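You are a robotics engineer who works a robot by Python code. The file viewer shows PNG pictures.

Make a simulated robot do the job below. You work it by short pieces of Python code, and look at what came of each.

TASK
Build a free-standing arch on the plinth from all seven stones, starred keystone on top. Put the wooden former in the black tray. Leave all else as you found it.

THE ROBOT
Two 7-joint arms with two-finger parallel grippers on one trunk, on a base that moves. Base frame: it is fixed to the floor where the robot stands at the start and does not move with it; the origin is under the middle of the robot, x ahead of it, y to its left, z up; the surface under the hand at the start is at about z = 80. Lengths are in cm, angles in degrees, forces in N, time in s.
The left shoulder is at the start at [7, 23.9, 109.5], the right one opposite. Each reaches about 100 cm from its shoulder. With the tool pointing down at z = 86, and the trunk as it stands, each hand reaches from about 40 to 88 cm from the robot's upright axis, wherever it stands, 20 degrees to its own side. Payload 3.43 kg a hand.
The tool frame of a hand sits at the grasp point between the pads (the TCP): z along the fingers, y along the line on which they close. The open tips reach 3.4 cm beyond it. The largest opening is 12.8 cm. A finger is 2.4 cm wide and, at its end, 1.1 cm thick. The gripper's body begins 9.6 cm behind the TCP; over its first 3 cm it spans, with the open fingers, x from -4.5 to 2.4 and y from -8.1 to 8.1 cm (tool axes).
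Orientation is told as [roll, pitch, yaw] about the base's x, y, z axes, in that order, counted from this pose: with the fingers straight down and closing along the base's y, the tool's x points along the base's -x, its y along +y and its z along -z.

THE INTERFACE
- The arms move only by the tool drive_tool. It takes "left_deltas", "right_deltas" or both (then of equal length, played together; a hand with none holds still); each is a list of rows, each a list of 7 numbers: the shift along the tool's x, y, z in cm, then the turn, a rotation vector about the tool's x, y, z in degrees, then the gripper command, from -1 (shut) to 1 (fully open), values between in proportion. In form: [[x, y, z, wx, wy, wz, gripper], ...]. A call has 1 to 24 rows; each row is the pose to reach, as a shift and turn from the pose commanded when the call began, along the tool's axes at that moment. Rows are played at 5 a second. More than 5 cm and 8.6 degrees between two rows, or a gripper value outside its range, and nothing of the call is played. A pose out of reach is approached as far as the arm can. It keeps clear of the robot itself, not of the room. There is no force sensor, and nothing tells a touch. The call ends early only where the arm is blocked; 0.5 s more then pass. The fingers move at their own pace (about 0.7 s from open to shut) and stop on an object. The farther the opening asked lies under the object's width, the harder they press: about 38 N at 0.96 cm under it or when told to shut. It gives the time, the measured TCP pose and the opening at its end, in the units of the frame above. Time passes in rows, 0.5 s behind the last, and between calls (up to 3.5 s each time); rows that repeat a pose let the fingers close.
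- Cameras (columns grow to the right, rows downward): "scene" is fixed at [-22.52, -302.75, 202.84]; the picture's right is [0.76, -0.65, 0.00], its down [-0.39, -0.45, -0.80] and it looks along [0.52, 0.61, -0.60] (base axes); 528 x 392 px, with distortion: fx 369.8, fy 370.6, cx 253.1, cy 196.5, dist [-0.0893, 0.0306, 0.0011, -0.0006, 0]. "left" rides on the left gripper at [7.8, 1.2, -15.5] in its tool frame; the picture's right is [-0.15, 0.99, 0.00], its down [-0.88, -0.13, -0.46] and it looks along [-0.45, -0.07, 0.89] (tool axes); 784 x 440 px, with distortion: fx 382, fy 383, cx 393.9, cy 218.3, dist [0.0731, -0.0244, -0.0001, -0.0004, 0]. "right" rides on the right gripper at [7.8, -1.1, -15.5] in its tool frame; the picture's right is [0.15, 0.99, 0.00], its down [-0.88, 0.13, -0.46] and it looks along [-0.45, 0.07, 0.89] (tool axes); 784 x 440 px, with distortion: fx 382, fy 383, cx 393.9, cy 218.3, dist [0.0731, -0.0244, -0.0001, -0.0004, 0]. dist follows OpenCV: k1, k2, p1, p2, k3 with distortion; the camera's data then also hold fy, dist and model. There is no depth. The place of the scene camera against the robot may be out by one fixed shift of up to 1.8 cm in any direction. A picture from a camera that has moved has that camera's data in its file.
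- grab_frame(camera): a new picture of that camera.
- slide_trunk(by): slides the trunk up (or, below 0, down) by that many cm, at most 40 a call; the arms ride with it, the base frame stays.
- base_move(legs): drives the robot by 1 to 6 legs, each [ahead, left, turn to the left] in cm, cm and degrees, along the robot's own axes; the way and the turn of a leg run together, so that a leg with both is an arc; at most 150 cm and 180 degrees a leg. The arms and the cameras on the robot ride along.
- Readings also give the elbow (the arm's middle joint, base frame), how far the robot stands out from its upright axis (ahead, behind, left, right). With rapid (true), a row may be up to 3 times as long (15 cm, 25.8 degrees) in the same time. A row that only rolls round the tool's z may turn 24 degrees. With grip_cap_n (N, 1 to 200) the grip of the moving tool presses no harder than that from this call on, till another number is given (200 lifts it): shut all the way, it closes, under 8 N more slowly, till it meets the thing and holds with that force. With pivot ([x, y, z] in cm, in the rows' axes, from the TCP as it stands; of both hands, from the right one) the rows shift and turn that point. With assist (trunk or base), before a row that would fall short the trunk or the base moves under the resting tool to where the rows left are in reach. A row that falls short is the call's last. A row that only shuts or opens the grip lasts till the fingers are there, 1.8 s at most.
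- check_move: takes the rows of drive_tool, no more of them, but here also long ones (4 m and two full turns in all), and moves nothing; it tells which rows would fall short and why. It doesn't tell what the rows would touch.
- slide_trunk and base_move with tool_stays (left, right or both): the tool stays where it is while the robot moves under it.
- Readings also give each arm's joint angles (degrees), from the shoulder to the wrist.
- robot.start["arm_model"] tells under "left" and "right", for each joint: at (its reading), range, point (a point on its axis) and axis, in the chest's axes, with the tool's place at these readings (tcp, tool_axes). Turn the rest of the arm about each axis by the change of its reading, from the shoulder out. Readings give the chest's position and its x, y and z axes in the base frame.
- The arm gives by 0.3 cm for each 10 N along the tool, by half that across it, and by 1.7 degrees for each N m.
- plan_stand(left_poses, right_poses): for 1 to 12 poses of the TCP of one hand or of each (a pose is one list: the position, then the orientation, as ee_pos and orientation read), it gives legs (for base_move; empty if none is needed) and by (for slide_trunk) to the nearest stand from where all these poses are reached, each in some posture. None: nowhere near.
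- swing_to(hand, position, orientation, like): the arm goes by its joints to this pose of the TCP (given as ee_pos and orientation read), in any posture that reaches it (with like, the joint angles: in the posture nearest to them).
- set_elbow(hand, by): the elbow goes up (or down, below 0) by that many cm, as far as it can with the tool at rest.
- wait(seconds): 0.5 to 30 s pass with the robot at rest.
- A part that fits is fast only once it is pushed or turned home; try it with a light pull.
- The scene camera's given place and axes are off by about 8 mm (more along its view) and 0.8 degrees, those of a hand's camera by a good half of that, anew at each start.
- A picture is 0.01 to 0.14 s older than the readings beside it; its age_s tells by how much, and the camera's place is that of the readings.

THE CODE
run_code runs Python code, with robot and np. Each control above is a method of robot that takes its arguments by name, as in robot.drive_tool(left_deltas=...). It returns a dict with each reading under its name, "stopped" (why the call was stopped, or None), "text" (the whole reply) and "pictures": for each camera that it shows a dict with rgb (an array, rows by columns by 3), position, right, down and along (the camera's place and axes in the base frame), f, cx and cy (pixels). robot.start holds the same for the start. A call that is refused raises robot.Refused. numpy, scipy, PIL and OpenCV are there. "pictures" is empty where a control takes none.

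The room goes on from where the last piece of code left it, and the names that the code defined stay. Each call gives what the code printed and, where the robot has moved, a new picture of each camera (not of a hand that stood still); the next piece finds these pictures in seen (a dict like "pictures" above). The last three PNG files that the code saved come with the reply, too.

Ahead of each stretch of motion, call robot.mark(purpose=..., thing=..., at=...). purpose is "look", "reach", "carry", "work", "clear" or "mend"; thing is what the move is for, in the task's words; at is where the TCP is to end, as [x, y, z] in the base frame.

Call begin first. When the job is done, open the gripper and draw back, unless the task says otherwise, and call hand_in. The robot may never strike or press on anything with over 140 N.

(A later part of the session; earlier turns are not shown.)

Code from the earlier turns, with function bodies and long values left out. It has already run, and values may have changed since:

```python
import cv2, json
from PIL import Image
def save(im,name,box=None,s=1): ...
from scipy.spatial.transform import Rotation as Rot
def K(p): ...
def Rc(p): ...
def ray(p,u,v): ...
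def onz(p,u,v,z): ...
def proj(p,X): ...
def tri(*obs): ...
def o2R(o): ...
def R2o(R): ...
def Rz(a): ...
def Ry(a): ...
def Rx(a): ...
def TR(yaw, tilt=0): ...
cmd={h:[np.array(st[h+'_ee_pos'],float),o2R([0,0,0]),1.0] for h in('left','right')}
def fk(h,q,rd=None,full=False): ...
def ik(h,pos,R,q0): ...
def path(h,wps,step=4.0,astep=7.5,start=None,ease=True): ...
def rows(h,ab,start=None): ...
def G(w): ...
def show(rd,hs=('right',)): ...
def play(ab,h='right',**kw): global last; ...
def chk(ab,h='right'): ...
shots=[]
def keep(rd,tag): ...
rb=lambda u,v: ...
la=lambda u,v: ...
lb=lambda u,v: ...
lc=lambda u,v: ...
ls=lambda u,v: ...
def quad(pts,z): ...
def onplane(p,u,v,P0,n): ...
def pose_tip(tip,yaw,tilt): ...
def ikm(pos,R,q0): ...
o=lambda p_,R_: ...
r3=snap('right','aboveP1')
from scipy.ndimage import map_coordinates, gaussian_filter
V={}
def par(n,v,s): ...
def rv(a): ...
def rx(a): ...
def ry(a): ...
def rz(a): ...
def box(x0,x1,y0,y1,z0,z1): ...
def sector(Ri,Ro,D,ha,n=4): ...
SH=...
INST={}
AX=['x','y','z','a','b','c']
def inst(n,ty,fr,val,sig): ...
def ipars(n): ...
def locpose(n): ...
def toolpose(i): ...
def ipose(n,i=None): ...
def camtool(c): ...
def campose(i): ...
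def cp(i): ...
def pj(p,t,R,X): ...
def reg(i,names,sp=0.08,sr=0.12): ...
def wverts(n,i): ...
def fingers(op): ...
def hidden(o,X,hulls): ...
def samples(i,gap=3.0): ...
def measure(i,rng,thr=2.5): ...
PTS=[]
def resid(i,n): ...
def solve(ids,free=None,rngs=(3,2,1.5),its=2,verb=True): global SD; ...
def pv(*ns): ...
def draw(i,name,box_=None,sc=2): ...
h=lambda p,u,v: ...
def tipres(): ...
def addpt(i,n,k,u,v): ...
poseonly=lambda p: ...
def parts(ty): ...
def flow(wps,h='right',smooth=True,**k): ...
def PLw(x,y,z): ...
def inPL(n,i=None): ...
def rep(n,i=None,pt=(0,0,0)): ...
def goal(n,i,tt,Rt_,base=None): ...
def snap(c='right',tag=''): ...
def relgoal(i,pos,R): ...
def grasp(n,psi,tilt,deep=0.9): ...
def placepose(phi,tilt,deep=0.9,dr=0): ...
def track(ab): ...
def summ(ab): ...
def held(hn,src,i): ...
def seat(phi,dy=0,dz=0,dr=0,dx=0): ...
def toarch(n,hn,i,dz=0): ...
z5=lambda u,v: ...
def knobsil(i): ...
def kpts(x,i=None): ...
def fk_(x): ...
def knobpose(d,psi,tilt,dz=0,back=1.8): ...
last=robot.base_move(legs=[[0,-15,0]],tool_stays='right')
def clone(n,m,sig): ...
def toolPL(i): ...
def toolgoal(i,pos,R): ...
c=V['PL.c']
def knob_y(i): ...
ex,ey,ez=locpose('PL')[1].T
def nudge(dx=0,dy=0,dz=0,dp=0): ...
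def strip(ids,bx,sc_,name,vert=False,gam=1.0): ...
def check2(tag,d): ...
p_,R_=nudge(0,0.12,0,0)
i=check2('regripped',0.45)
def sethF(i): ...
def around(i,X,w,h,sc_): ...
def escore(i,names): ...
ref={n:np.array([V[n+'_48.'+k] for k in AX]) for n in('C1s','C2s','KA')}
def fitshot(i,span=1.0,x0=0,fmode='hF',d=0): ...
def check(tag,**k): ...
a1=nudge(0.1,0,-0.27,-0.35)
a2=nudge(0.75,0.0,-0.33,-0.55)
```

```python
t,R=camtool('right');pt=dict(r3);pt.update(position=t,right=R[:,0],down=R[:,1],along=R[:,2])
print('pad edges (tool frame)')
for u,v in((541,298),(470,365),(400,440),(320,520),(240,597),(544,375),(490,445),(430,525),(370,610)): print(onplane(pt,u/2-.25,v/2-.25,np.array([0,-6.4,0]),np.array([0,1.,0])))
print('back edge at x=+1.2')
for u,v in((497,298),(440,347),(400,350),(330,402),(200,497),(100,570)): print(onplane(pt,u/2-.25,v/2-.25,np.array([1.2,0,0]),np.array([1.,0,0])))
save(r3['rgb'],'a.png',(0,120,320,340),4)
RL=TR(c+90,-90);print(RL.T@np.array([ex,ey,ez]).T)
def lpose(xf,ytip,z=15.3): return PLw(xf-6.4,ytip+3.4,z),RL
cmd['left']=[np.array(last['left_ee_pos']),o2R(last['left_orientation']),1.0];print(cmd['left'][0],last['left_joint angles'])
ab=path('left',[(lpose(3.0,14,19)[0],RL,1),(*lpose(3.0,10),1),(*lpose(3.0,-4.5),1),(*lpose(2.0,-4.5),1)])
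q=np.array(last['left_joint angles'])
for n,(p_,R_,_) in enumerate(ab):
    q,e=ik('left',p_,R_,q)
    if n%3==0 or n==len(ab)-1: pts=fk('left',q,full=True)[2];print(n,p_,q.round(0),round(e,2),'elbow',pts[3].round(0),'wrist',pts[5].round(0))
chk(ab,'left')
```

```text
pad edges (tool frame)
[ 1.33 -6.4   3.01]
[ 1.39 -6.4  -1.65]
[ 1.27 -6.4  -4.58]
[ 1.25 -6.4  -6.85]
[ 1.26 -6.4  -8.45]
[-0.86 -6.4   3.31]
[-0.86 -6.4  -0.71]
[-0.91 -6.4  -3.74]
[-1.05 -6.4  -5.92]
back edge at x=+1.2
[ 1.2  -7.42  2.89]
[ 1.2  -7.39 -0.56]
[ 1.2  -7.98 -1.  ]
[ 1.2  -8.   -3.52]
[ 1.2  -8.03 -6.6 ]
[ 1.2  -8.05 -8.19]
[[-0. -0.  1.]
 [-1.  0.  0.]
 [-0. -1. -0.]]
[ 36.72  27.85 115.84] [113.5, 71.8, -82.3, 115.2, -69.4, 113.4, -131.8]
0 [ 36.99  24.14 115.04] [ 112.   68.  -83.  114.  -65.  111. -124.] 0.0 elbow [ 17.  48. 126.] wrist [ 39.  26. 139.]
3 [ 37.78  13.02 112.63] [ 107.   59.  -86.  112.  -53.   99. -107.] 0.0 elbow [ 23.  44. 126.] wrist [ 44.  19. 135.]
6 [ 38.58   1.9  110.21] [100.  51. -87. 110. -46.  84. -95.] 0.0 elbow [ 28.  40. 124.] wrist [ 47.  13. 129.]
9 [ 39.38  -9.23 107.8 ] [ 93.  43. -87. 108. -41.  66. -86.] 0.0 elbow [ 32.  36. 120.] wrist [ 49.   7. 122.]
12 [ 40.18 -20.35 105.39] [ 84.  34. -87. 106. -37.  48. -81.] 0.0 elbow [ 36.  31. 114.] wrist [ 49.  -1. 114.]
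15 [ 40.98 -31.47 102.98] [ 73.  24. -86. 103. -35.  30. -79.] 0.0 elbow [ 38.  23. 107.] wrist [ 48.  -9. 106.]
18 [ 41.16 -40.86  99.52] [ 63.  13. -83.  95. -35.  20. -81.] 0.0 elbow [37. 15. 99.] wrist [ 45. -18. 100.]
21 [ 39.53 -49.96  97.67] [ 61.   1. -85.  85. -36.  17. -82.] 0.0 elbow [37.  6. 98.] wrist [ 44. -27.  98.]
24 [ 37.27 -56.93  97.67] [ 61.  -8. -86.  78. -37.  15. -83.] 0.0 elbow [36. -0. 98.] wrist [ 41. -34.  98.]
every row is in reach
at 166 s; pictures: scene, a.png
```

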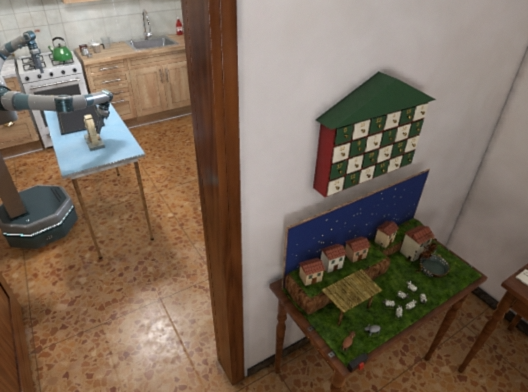

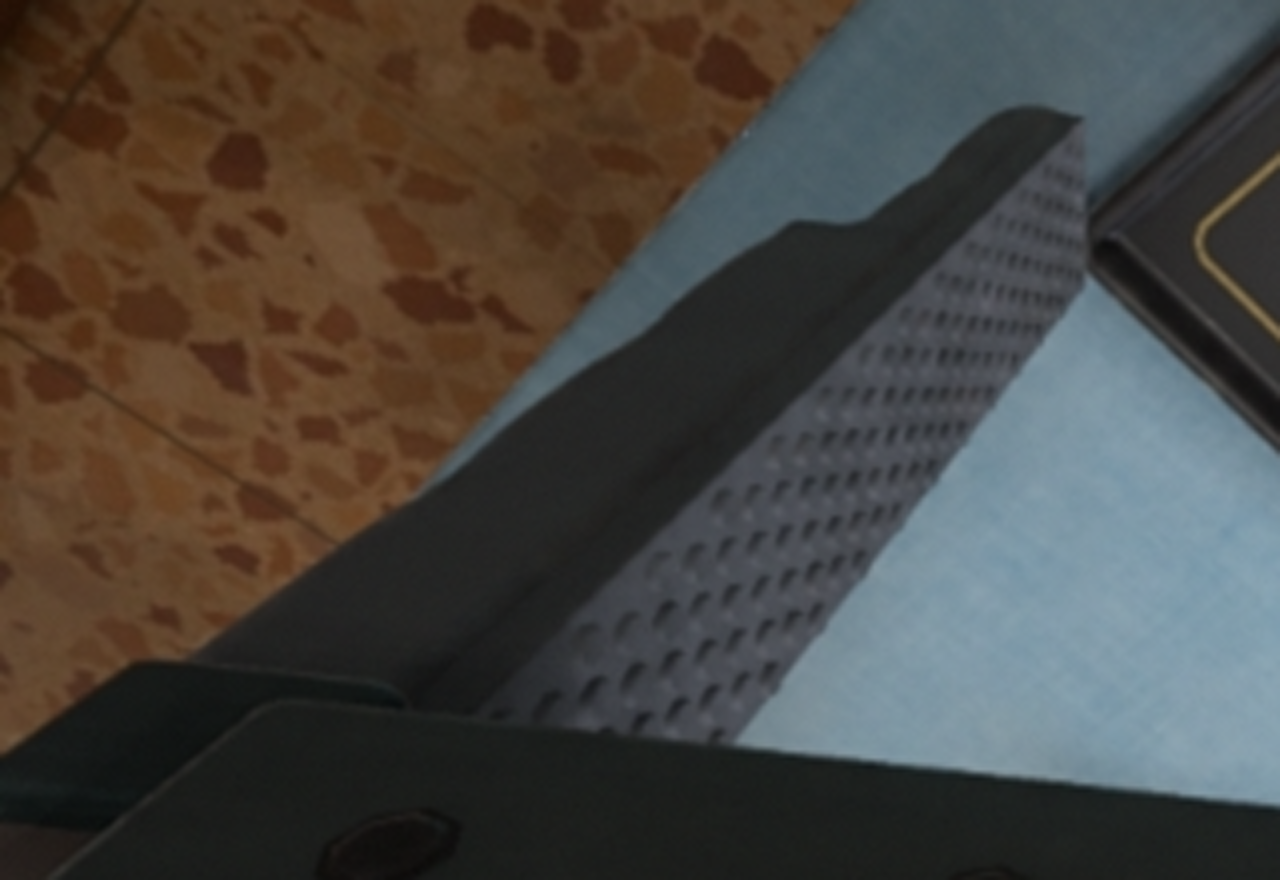

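```python
robot.mark(purpose='mend',thing='bring the three top stones back flush with the former',at=shots[57]['cmd'][0].tolist())
pb_,Rb_=shots[57]['cmd'];pb_=pb_-0.05*ex-0.05*ez
play(flow([(pb_,Rb_,-1,0.18)])+[(pb_,Rb_,G(3.6))])
i=check('back, open',fmode='F',d=0)
lp,_=lpose(3.0,11)
ab=flow([(lpose(3.0,17,17)[0],RL,1,4.2),(lp,RL,1,2)],h='left');print(len(ab))
robot.mark(purpose='reach',thing='left finger across the three top stones, to hold them back',at=lpose(2.1,-3.9)[0].tolist())
play(ab,'left')
snap('left','left at arch');il=len(shots)-1;reg(il,['PL','A1','A2','B1','B2','F_%d'%i]+['%s_%d'%(n,i) for n in ref],0.15,0.2)
solve([il],free=lambda p:p.startswith('s%d.'%il),rngs=(8,5,3,2));pv('s%d'%il,'left');draw(il,'b.png')
```

```text
right pos [ 46.44 -57.53  89.66] ori [0.0, 25.3, -10.2] open 3.59 | err [-0.05 -0.29 -0.1 ] [ 0.1   0.14 -0.32] q [91.2, 55.7, -102.8, 85.7, -72.5, 97.7, -140.9] elb [25.35, -72.65, 118.03]
t 168.0 stopped None chest [-7.56, -15.1, 118.13] [-8.02, -15.29, -0.0]
shot 59 back, open
C1s_59 [  0.06   4.22  13.64 -34.92  -0.22  -0.46] | C2s_59 [ 0.05 -4.17 13.75 34.53  0.31  0.06] | KA_59 [-0.04  0.   14.95 -0.4  -0.02 -0.02]
grip point in plinth [ 3.97 -0.03  5.57] rot err [0.17 0.27 0.02]
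F_59 in plinth [0.04 0.01 0.  ] rpy [ 0.    0.   -0.24]
22
left pos [ 41.22 -41.93  97.48] ori [4.9, 89.7, 84.9] open 12.8 | err [ 0.24 -0.09 -0.19] [ 0.3  -0.03  0.12] q [61.3, 11.7, -83.4, 94.5, -35.0, 19.5, -82.9] elb [36.49, 14.39, 97.96]
t 173.1 stopped None chest [-7.58, -15.38, 118.03] [-8.01, -15.29, -0.0]
shot 60 left at arch
median res 0.572 6 params

s60 [ 0.09 -0.33 -0.24 -0.15 -0.22 -0.26] sd [0.01 0.03 0.02 0.08 0.05 0.05] 
left [ 0.23 -0.5  -0.48  0.09 -0.27 -0.49] sd [0 0 0 0 0 0]
at 173 s; pictures: scene, right, left, a.png, b.png
```

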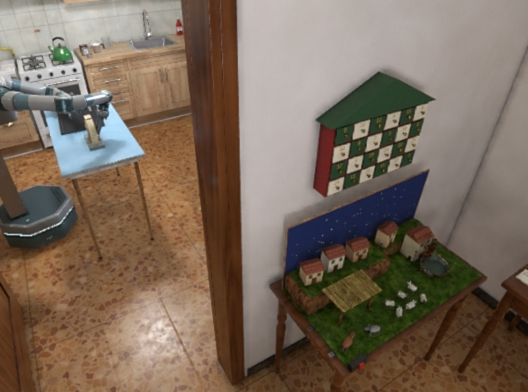

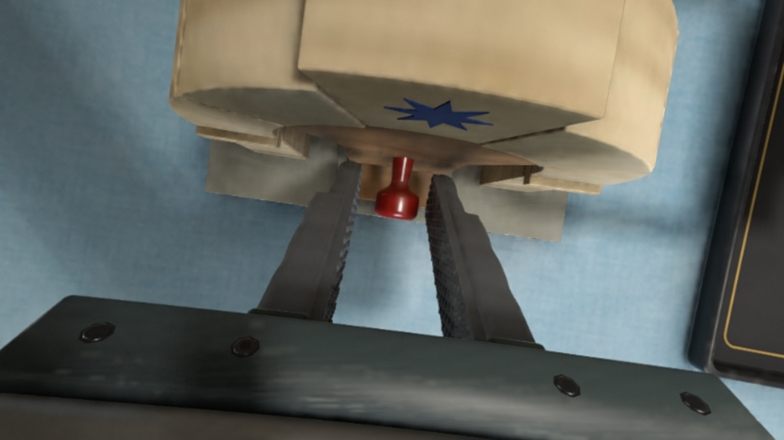

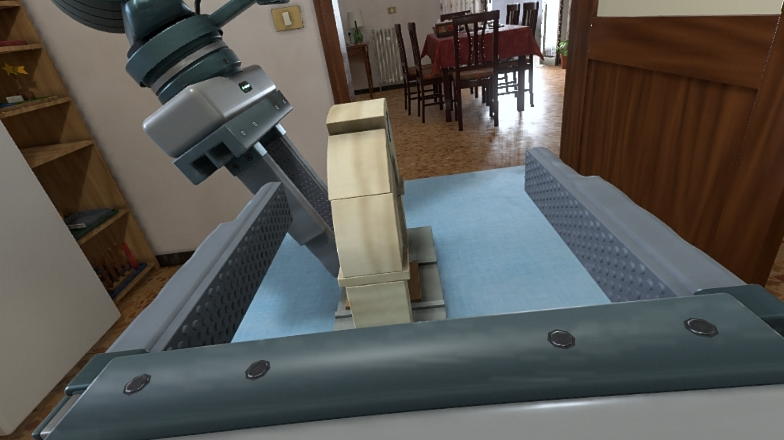

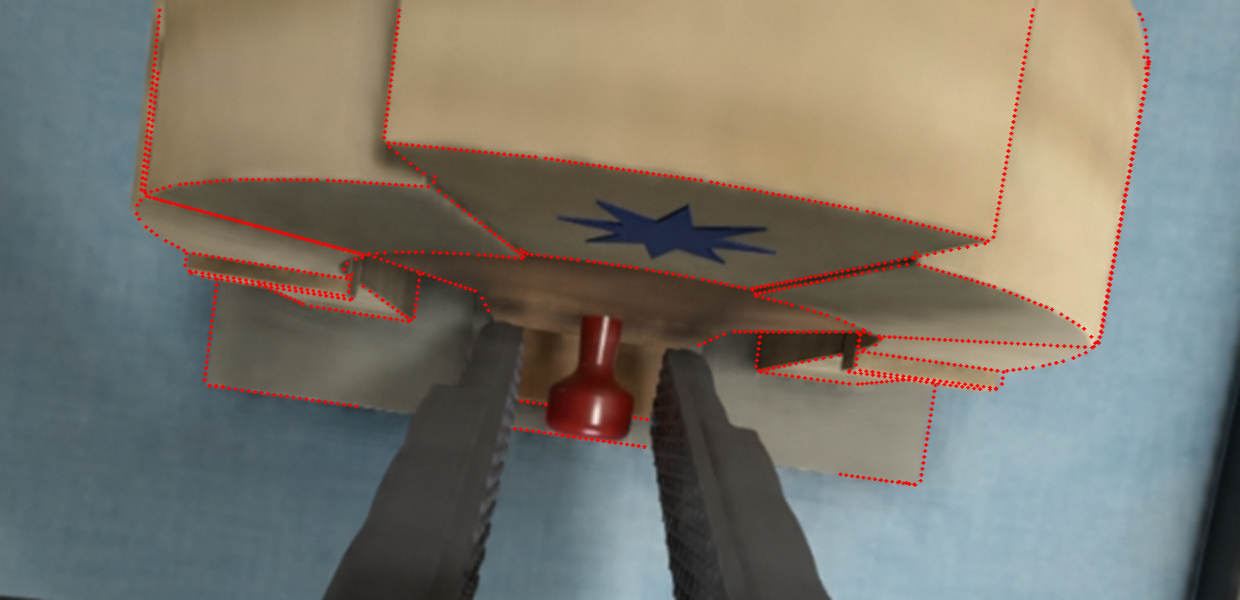

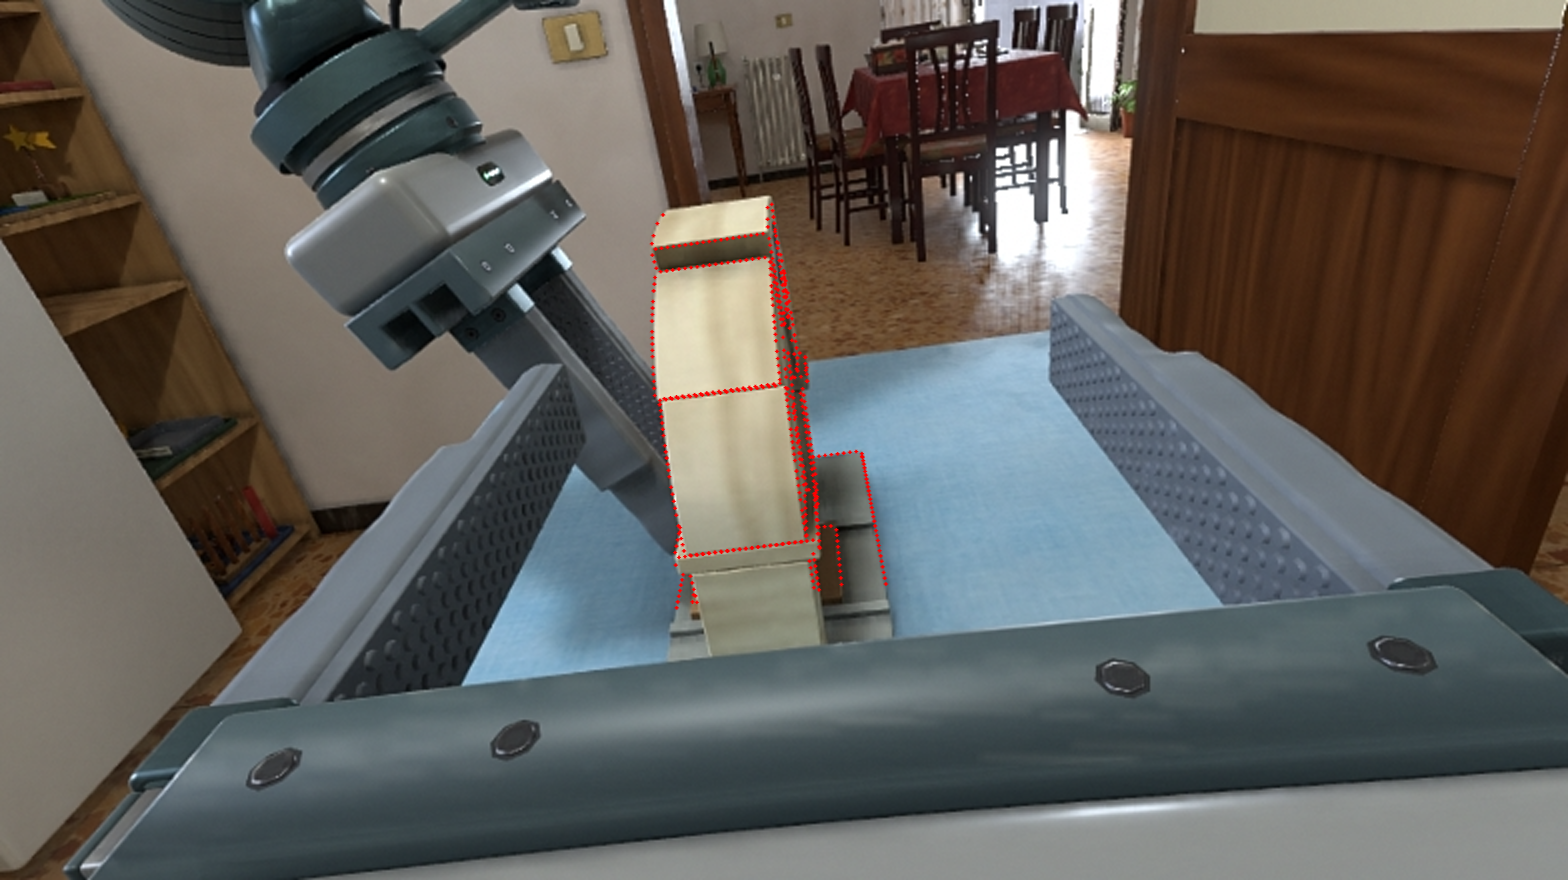

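```python
def tipresL():
    t,R=camtool('left');X=np.array([[a*V['tipw'],b*6.4,V['tipz']] for a,b in((1,-1),(-1,-1),(1,1),(-1,1))])
    return (pj(shots[0]['p'],t,R,X)-(np.array([(564,365),(585,440),(1051,298),(1050,378)])/2-.25)).ravel()
print(tipresL())
PTS.append((tipresL,['tipw','tipz']+['left.'+k for k in AX],1.0,3,1.0))
Ls=[0,2,4,7,il]
solve(Ls,free=lambda p:p.split('.')[0] in['left']+['s%d'%k for k in Ls],rngs=(3,2,1.5));pv('left','s%d'%il);print(tipresL())
def leftPL(i):
    tp,tR=toolpose(i);t0,R0_=locpose('PL');f=lambda x:R0_.T@(tp+tR@np.array(x)-t0)
    print('far pad: tip',f([0,-6.4,3.4]),'8 cm back',f([0,-6.4,-4.6]),'body corner',f([-4.5,-3,-9.6]),'rot err',np.degrees(Rot.from_matrix(R0_.T@tR@RL.T@R0_).as_rotvec()))
leftPL(il)
```

```text
[ 1.58 -0.63  2.12 -0.88 -1.84  0.91 -2.16  1.42]
median res 0.156 36 params

left [ 0.16 -0.5  -0.37  0.11 -0.23 -0.45] sd [0.04 0.04 0.05 0.07 0.08 0.06] 
s60 [ 0.08 -0.24 -0.18 -0.08 -0.09 -0.08] sd [0.03 0.05 0.03 0.1  0.08 0.08] 
[ 0.93 -0.79  1.6  -0.81 -0.88  0.37 -1.22  1.19]
far pad: tip [ 3.34 10.79 14.93] 8 cm back [ 3.36 18.79 14.95] body corner [-0.02 23.81 10.46] rot err [ 0.13 -0.04 -0.14]
at 173 s; pictures: none, as the robot has not moved
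```

```python
def lgoal(i,xf,ytip,z):
    pos,R=lpose(xf,ytip,z);tp,tR=toolpose(i);return shots[i]['cmd'][0]+(pos-tp),shots[i]['cmd'][1]
ab=flow([(*lgoal(il,2.85,7,15.3),1,1.5),(*lgoal(il,2.75,-1.5,15.3),1,1.5),(*lgoal(il,2.7,-3.6,15.3),1,0.8)],h='left');chk(ab,'left')
play(ab,'left')
snap('left','left across');il2=len(shots)-1;reg(il2,shots[il]['inst'],0.2,0.2)
for k_ in AX: V['s%d.%s'%(il2,k_)]=V['s%d.%s'%(il,k_)]
solve([il2],free=lambda p:p.startswith('s%d.'%il2),rngs=(8,5,3,2));pv('s%d'%il2);leftPL(il2);draw(il2,'b.png')
snap('right','left across');save(shots[-1]['p']['rgb'],'a.png',None,2)
```

```text
every row is in reach
left pos [ 38.02 -55.9   97.93] ori [2.8, 89.9, 82.9] open 12.8 | err [ 0.21  0.01 -0.11] [ 0.1  -0.01  0.22] q [62.4, -6.0, -86.5, 81.2, -35.4, 14.0, -82.8] elb [36.69, 0.91, 98.72]
t 176.3 stopped None chest [-7.55, -15.48, 118.17] [-8.01, -15.29, 0.1]
shot 61 left across
median res 0.396 6 params

s61 [ 0.2   0.02 -0.1   0.17 -0.23 -0.06] sd [0.   0.02 0.01 0.08 0.07 0.06] 
far pad: tip [ 2.61 -3.26 15.38] 8 cm back [ 2.62  4.74 15.42] body corner [-0.77  9.77 10.95] rot err [ 0.32 -0.07 -0.06]
shot 62 left across
at 176 s; pictures: scene, left, b.png, a.png
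```

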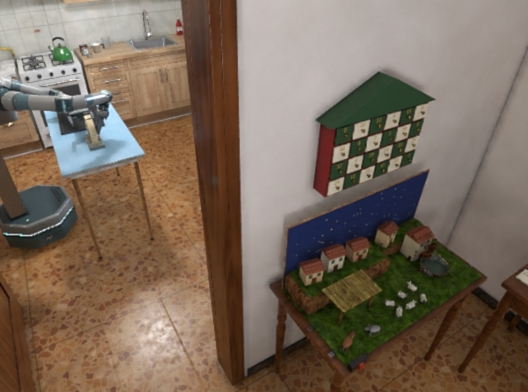

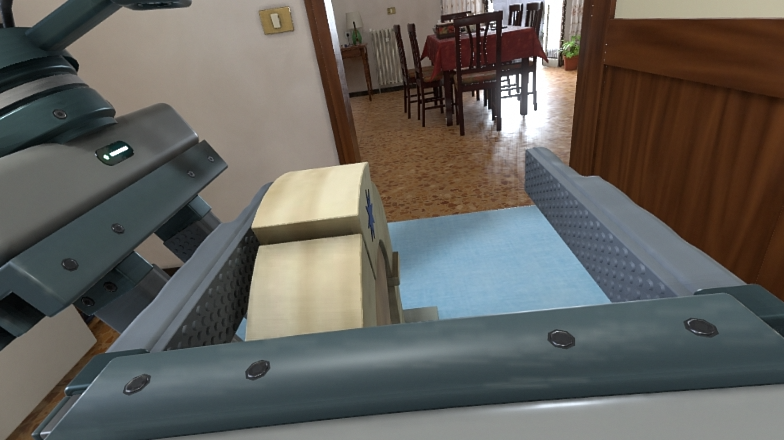

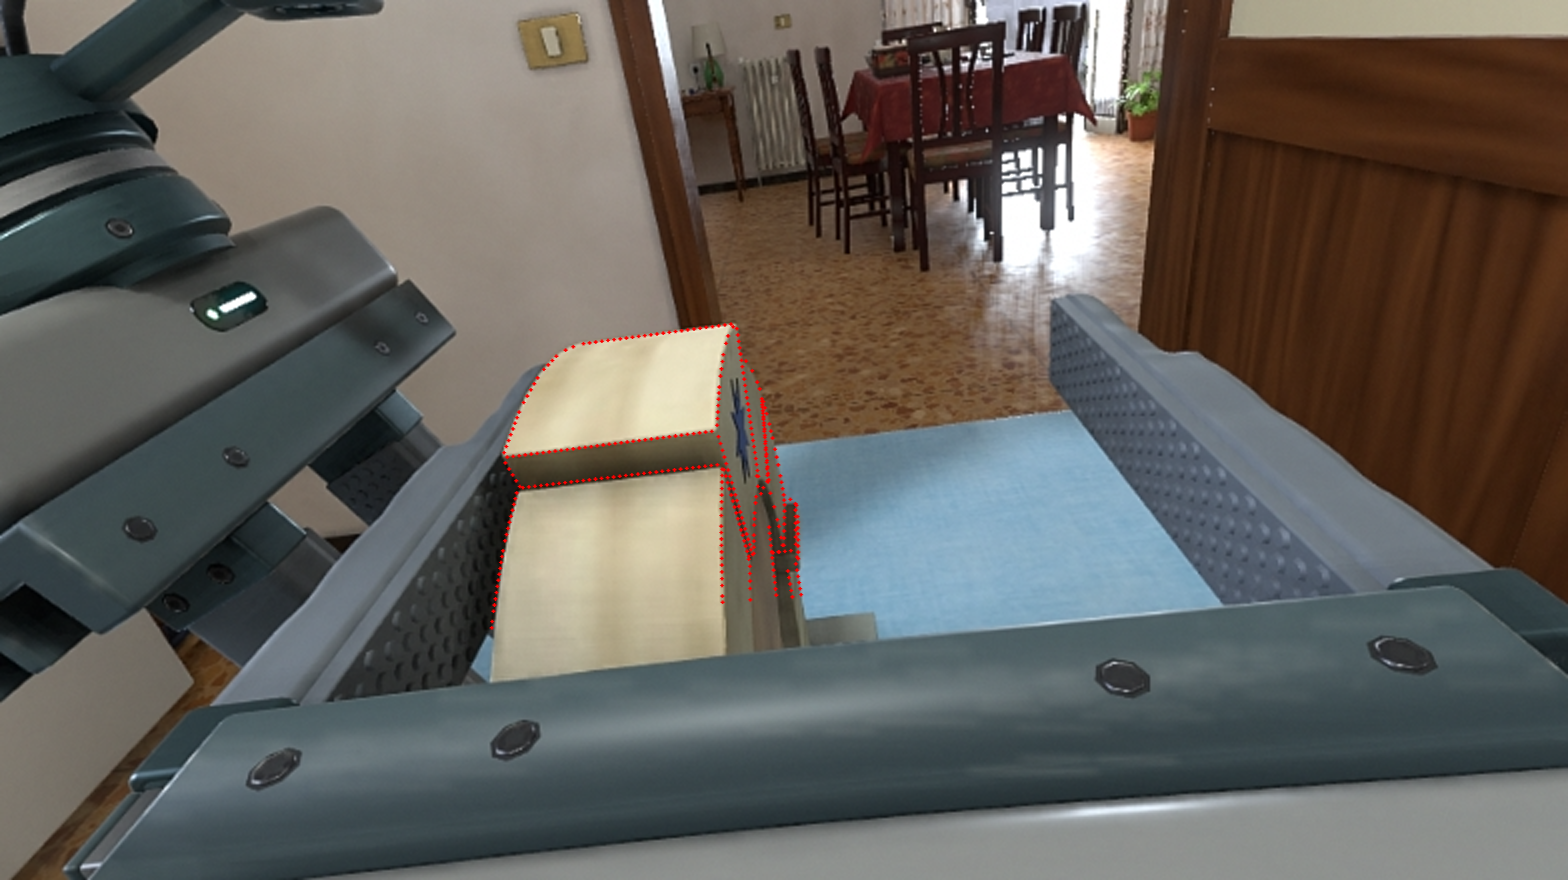

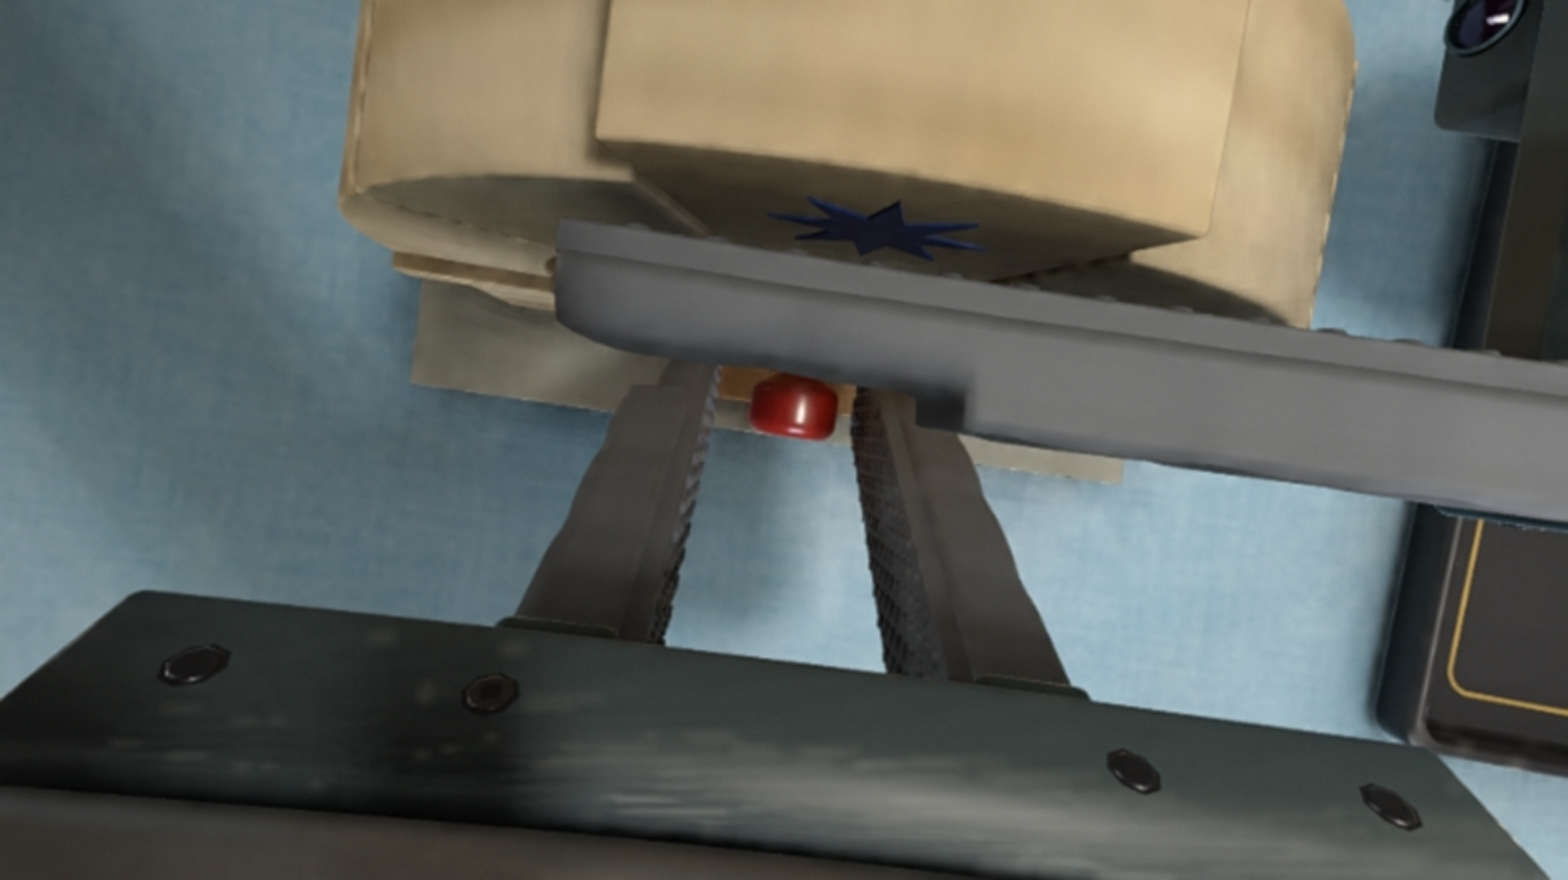

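```python
_parts2=parts
def parts(ty):
    if ty=='lf': return [(box(0,1.15,0,4.3,-1.2,1.2),[(7,4)],1),(box(0,1.7,4.3,13,-1.2,1.2),[(7,4)],1),(box(-0.1,0.3,-0.05,13,-1.2,1.1),[],1),(box(-14,2,13,17,-4.5,2.4),[],1)]
    return _parts2(ty)
SH['lf']=[]
LF=[2.6,-3.3,15.38]
def fitshot(i,span=0.6,x0=0,fmode='hF',d=0,lf=None):
    reg(i,['PL','A1','A2'],0.12,0.15);names=[]
    for n in ref:
        m='%s_%d'%(n,i);inst(m,INST[n]['ty'],'plinth',ref[n]+[x0,0,0,0,0,0],[.3,.04,.08,.4,.3,1.0]);names.append(m)
    fr=[]
    if fmode=='hF': fm='hF'
    else: fm='F_%d'%i;inst(fm,'former','plinth',[d,0,0,0,0,0],[.1,.1,0,0,0,.5]);fr=[fm]
    ex_=[]
    if lf is not None: inst('LF_%d'%i,'lf','plinth',[*lf,0,0,0],[.3,0,0,0,0,1]);ex_=['LF_%d'%i]
    shots[i]['inst']=['PL','A1','A2','B1','B2',fm]+names+ex_
    for rep_ in range(2):
        for m in names+ex_:
            xs=V[m+'.x']+np.arange(-span,span+.01,0.04)/(1+3*rep_)/(3 if m in ex_ else 1);sc=[]
            for x in xs: V[m+'.x']=x;sc.append(escore(i,[m]))
            par(m+'.x',xs[int(np.argmax(sc))],.3)
        solve([i],free=lambda p:p.split('.')[0] in names+fr+ex_+['s%d'%i],rngs=(4,3,2) if rep_==0 else (3,2,1.5),verb=False)
    for m in names+ex_: print(m,np.array([V[m+'.'+k] for k in AX]))
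    toolPL(i);rep(fm,i);draw(i,'a.png',(100,0,784,300),2);return i
fitshot(62,span=0.3,fmode='F',d=0.04,lf=LF);knob_y(62)
print('finger tip corner',(onz(cp(62),561/2,220/2,V['PL.z']+16.58)-locpose('PL')[0])@locpose('PL')[1])
```

```text
C1s_62 [  0.05   4.17  13.66 -34.07  -0.3   -0.59]
C2s_62 [ 0.09 -4.24 13.8  34.72 -0.03  0.16]
KA_62 [-0.06  0.05 14.95 -0.42  0.37 -0.15]
LF_62 [ 2.71 -3.3  15.38  0.    0.    0.14]
grip point in plinth [ 4.02 -0.14  5.53] rot err [-0.1   0.25  0.04]
F_62 in plinth [ 0.01 -0.    0.  ] rpy [0.   0.   0.18]
knob edges in tool y [-0.88  1.2  -0.86  1.2  -0.86  1.19] mid 0.165
finger tip corner [ 2.75 -3.28 16.58]
at 176 s; pictures: a.png
```

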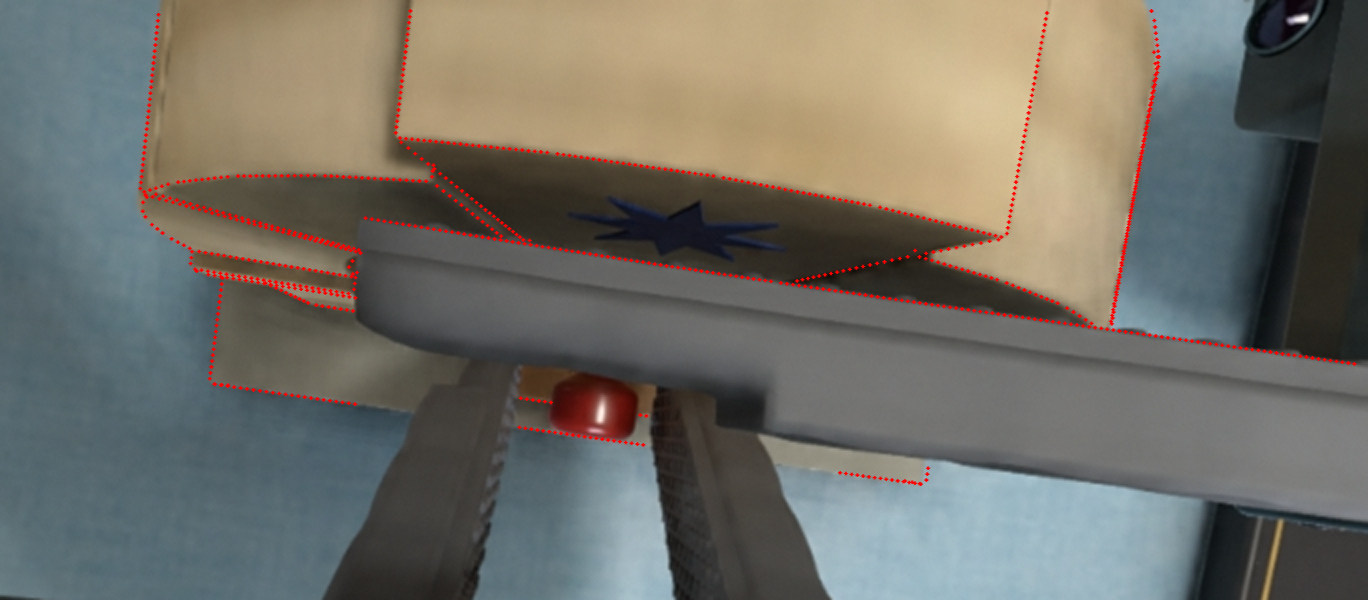

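```python
def play2(al,ar,**kw):
    global last
    n=max(len(al),len(ar));al=al+[al[-1]]*(n-len(al));ar=ar+[ar[-1]]*(n-len(ar))
    last=robot.drive_tool(left_deltas=rows('left',al),right_deltas=rows('right',ar),**kw);cmd['left']=list(al[-1]);cmd['right']=list(ar[-1]);show(last,('left','right'))
pl,Rl,_=cmd['left']
al=flow([(pl-0.15*ex-0.5*ey-0.1*ez,Rl,1,0.3),(pl-0.45*ex-0.5*ey-0.1*ez,Rl,1,0.15)],h='left')
play2(al,[(*nudge(0.1,0.14,0.05,-0.1),G(2.7))])
LF=[2.26,-3.8,15.28]
i=check('stop set',span=0.3,fmode='F',d=0.03,lf=LF);knob_y(i)
```

```text
left pos [ 37.61 -56.46  97.65] ori [2.6, 89.8, 82.7] open 12.8 | err [ 0.33 -0.14 -0.29] [ 0.2  -0.03  0.22] q [62.1, -6.7, -86.8, 81.0, -35.6, 13.5, -82.8] elb [36.18, 0.4, 98.73]
right pos [ 46.59 -57.42  89.77] ori [-0.1, 25.0, -10.1] open 2.72 | err [-0.02 -0.3  -0.04] [-0.02 -0.04 -0.18] q [92.0, 55.3, -103.7, 86.0, -72.3, 97.3, -140.4] elb [25.88, -72.67, 118.43]
t 178.7 stopped None chest [-7.55, -15.49, 118.17] [-8.01, -15.29, 0.1]
shot 63 stop set
C1s_63 [  0.03   4.19  13.65 -34.82  -0.28   0.88]
C2s_63 [ 0.1  -4.23 13.82 34.59 -0.37  0.21]
KA_63 [-0.06  0.02 14.96 -0.39  0.35 -0.11]
LF_63 [ 2.37 -3.8  15.28  0.    0.    0.24]
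grip point in plinth [4.17 0.05 5.64] rot err [-0.14  0.03  0.1 ]
F_63 in plinth [-0.05  0.    0.  ] rpy [ 0.    0.   -0.06]
knob edges in tool y [-1.14  0.98 -1.13  0.98 -1.12  0.97] mid -0.077
at 179 s; pictures: scene, right, left, a.png
```

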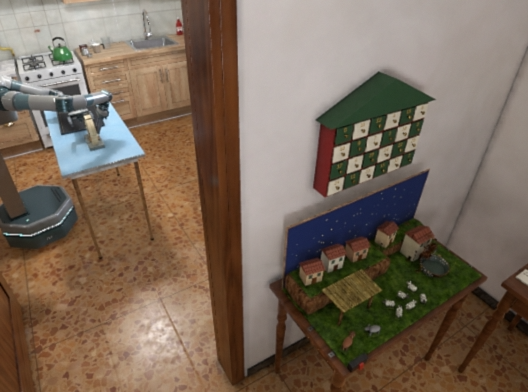

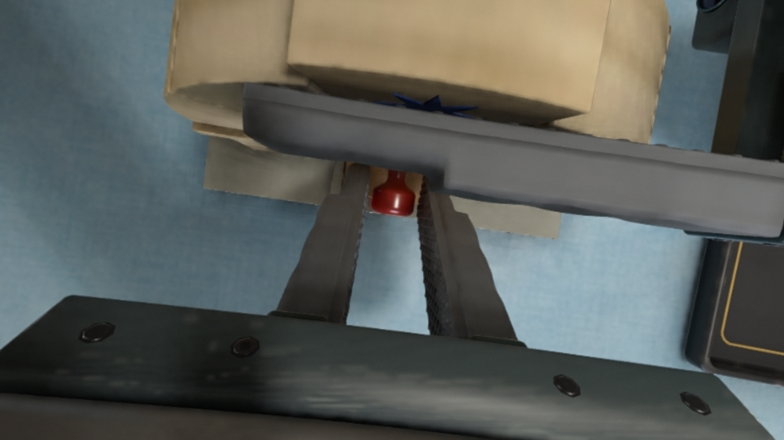

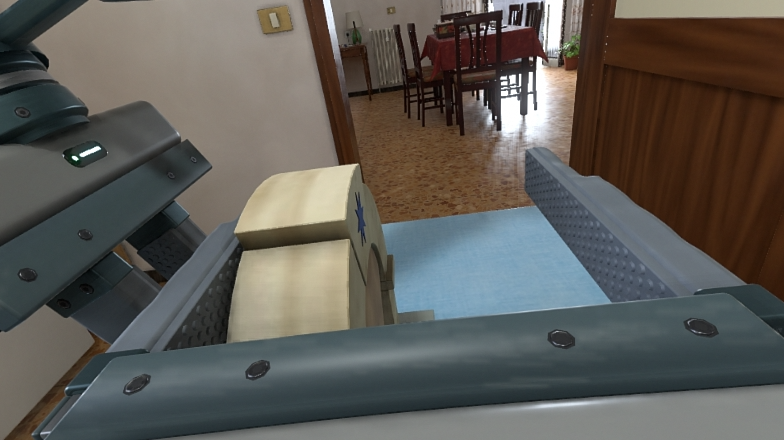

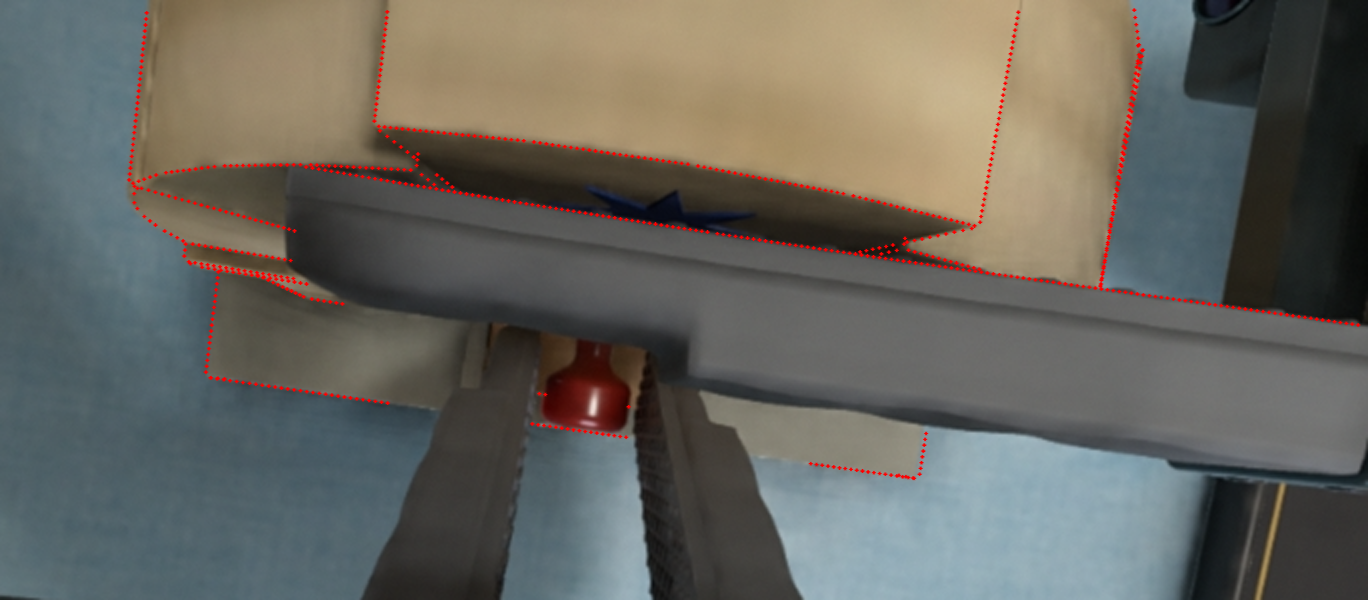

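```python
p_,R_=nudge(0,-0.05,0,0)
play([(p_,R_,G(2.7)),(p_,R_,-1)],grip_cap_n=38)
i=check('gripped with stop',span=0.3,fmode='F',d=0.02,lf=LF)
par('F_%d.x'%i,0.02,.1);par('F_%d.y'%i,0,.1);par('F_%d.c'%i,-0.1,.5);sethF(i)
robot.mark(purpose='work',thing='draw the wooden former out from under the arch',at=(cmd['right'][0]+8*ex).tolist())
pl,Rl,_=cmd['left']
al=flow([(pl-0.12*ex,Rl,1,0.06)],h='left')
ar=flow([(*nudge(0.3,0,-0.12,-0.3),-1,0.15),(*nudge(1.3,0,-0.14,-0.4),-1,0.2)])
play2(al,ar)
j=check('pull with stop',span=0.5,x0=0.15,lf=[2.25,-3.8,15.28])
```

```text
right pos [ 46.57 -57.44  89.77] ori [-0.1, 25.0, -10.1] open 2.07 | err [-0.03 -0.27 -0.04] [-0.02 -0.04 -0.18] q [92.0, 55.3, -103.7, 86.0, -72.3, 97.3, -140.4] elb [25.88, -72.67, 118.43]
t 179.3 stopped None chest [-7.55, -15.51, 118.17] [-8.01, -15.3, -0.0]
shot 64 gripped with stop
C1s_64 [  0.03   4.2   13.66 -34.78  -0.3   -0.24]
C2s_64 [ 0.09 -4.23 13.81 34.59 -0.22  0.17]
KA_64 [-0.06  0.01 14.95 -0.27  0.34  0.07]
LF_64 [ 2.36 -3.8  15.28  0.    0.    0.25]
grip point in plinth [4.16 0.03 5.63] rot err [-0.16 -0.    0.12]
F_64 in plinth [ 0.02 -0.03  0.  ] rpy [ 0.    0.   -0.03]
left pos [ 37.28 -56.46  97.86] ori [-8.0, 89.9, 71.9] open 12.8 | err [ 0.12 -0.16 -0.08] [ 0.1  -0.03  0.02] q [62.2, -6.6, -87.0, 81.3, -35.7, 13.2, -82.6] elb [36.18, 0.4, 98.73]
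right pos [ 47.76 -57.69  89.78] ori [-0.3, 25.3, -10.1] open 2.07 | err [-0.11 -0.29  0.11] [-0.08  0.68 -0.09] q [91.7, 53.9, -103.5, 82.8, -72.2, 98.1, -142.1] elb [26.45, -71.84, 118.5]
t 181.6 stopped None chest [-7.59, -15.45, 118.17] [-8.01, -15.29, 0.1]
shot 65 pull with stop
C1s_65 [  0.73   4.19  13.68 -34.92  -0.05  -0.53]
C2s_65 [-0.01 -4.21 13.78 34.25  0.39  1.74]
KA_65 [-0.07  0.01 14.99 -0.24  0.39  0.24]
LF_65 [ 2.16 -3.8  15.28  0.    0.    0.26]
grip point in plinth [5.27 0.04 5.69] rot err [-0.13  0.52  0.11]
hF in plinth [1.07 0.01 0.09] rpy [ 0.03  0.52 -0.11]
at 182 s; pictures: scene, right, left, a.png
```

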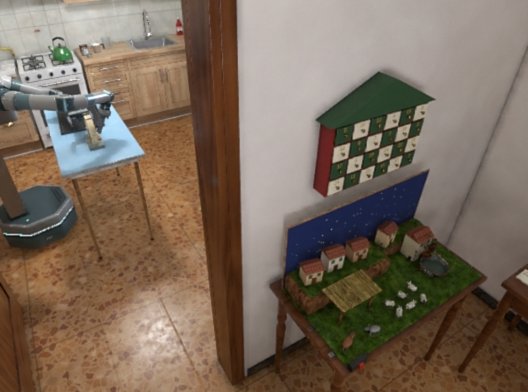

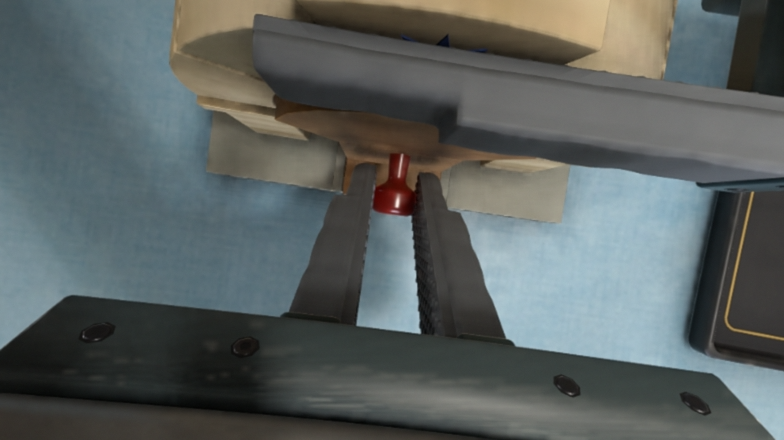

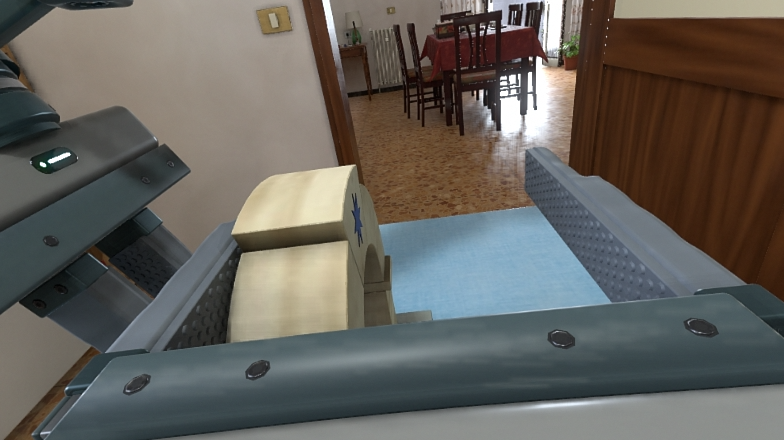

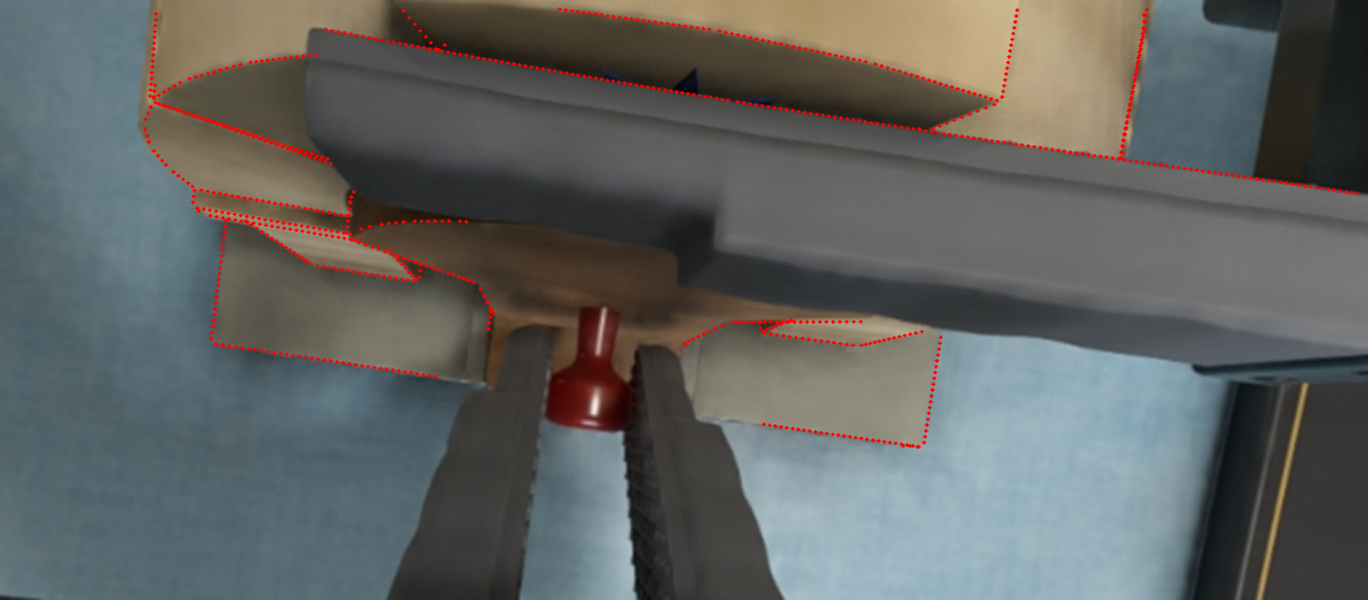

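```python
print(cmd)
print({k:v for k,v in last.items() if k not in ('pictures','text')})
for cam in ['left','right','scene']:
    r=robot.grab_frame(camera=cam)
    from PIL import Image
    Image.fromarray(r['pictures'][cam]['rgb']).save(f'now_{cam}.png')
```

```text
{'left': [array([ 37.16, -56.3 ,  97.94]), array([[-0.  , -0.98, -0.18],
       [-0.  ,  0.18, -0.98],
       [ 1.  , -0.  , -0.  ]]), 1.0], 'right': [array([ 47.87, -57.4 ,  89.67]), array([[-0.9 ,  0.17, -0.41],
       [ 0.16,  0.99,  0.07],
       [ 0.42, -0.  , -0.91]]), -1.0]}
{'stopped': None, 'time': 181.6, 'left_ee_pos': [37.28, -56.46, 97.86], 'left_orientation': [-8.0, 89.9, 71.9], 'left_opening': 12.8, 'left_joint angles': [62.2, -6.6, -87.0, 81.3, -35.7, 13.2, -82.6], 'left_elbow': [36.18, 0.4, 98.73], 'right_ee_pos': [47.76, -57.69, 89.78], 'right_orientation': [-0.3, 25.3, -10.1], 'right_opening': 2.07, 'right_joint angles': [91.7, 53.9, -103.5, 82.8, -72.2, 98.1, -142.1], 'right_elbow': [26.45, -71.84, 118.5], "left joints allow a turn about the tool's z of": [110.0, -340.0], "right joints allow a turn about the tool's z of": [320.0, -30.0], 'trunk travel left (down, up)': [-66.2, 27.8], 'robot x, y, heading': [-8.01, -15.29, 0.1], 'stands out': [72.1, 29.9, 30.3, 64.6], 'chest position': [-7.59, -15.45, 118.17], 'chest axes': [[1.0, -0.0024, -0.0037], [0.0024, 1.0, 0.0021], [0.0037, -0.0021, 1.0]]}
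at 182 s; pictures: now_left.png, now_right.png, now_scene.png
```

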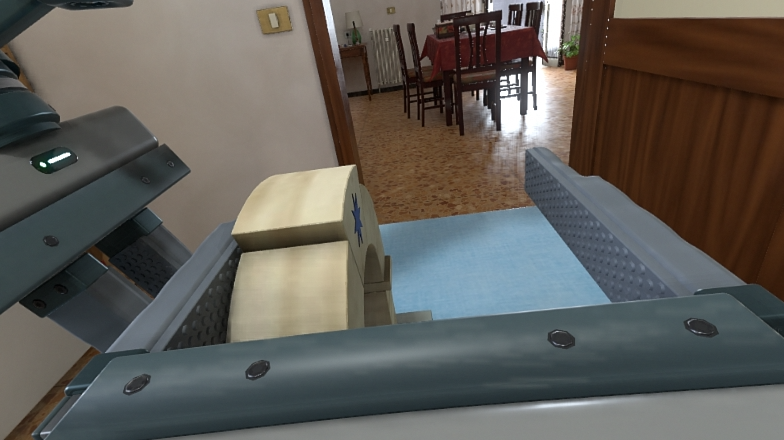

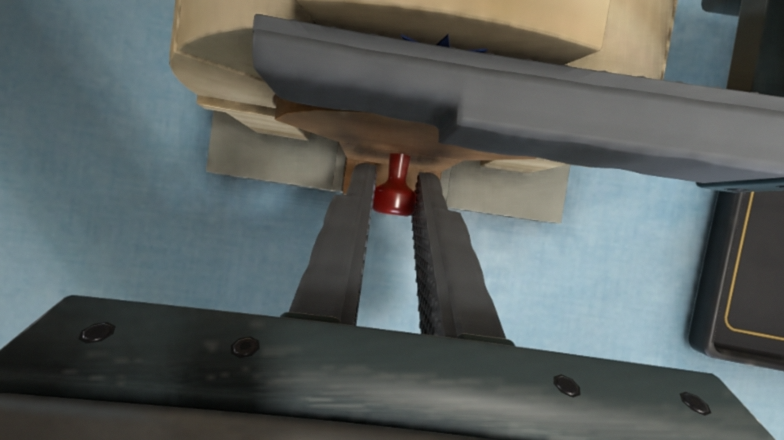

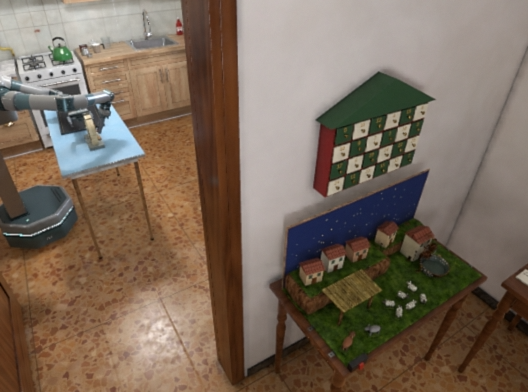

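```python
p_,R_=nudge(1.4,0,-0.1,-0.3)
robot.mark(purpose='work',thing='wooden former',at=list(map(float,p_)))
ab=flow([(p_,R_,-1,0.25)]);summ(ab)
play(ab)
snap('left','pull2L')
```

```text
n 8 end q [  91.   52. -103.   79.  -73.   98. -144.] maxerr 0.0 elbow end [ 28. -71. 118.] lowest [ 28. -71. 118.]
right pos [ 49.13 -57.85  89.83] ori [-0.1, 24.8, -9.8] open 2.07 | err [-0.11 -0.21  0.25] [0.07 0.45 0.12] q [91.3, 52.4, -103.1, 79.5, -72.7, 98.3, -144.0] elb [27.35, -71.22, 118.2]
t 183.7 stopped None chest [-7.6, -15.48, 118.17] [-8.01, -15.3, 0.1]
shot 66 pull2L
at 184 s; pictures: scene, right, left
```

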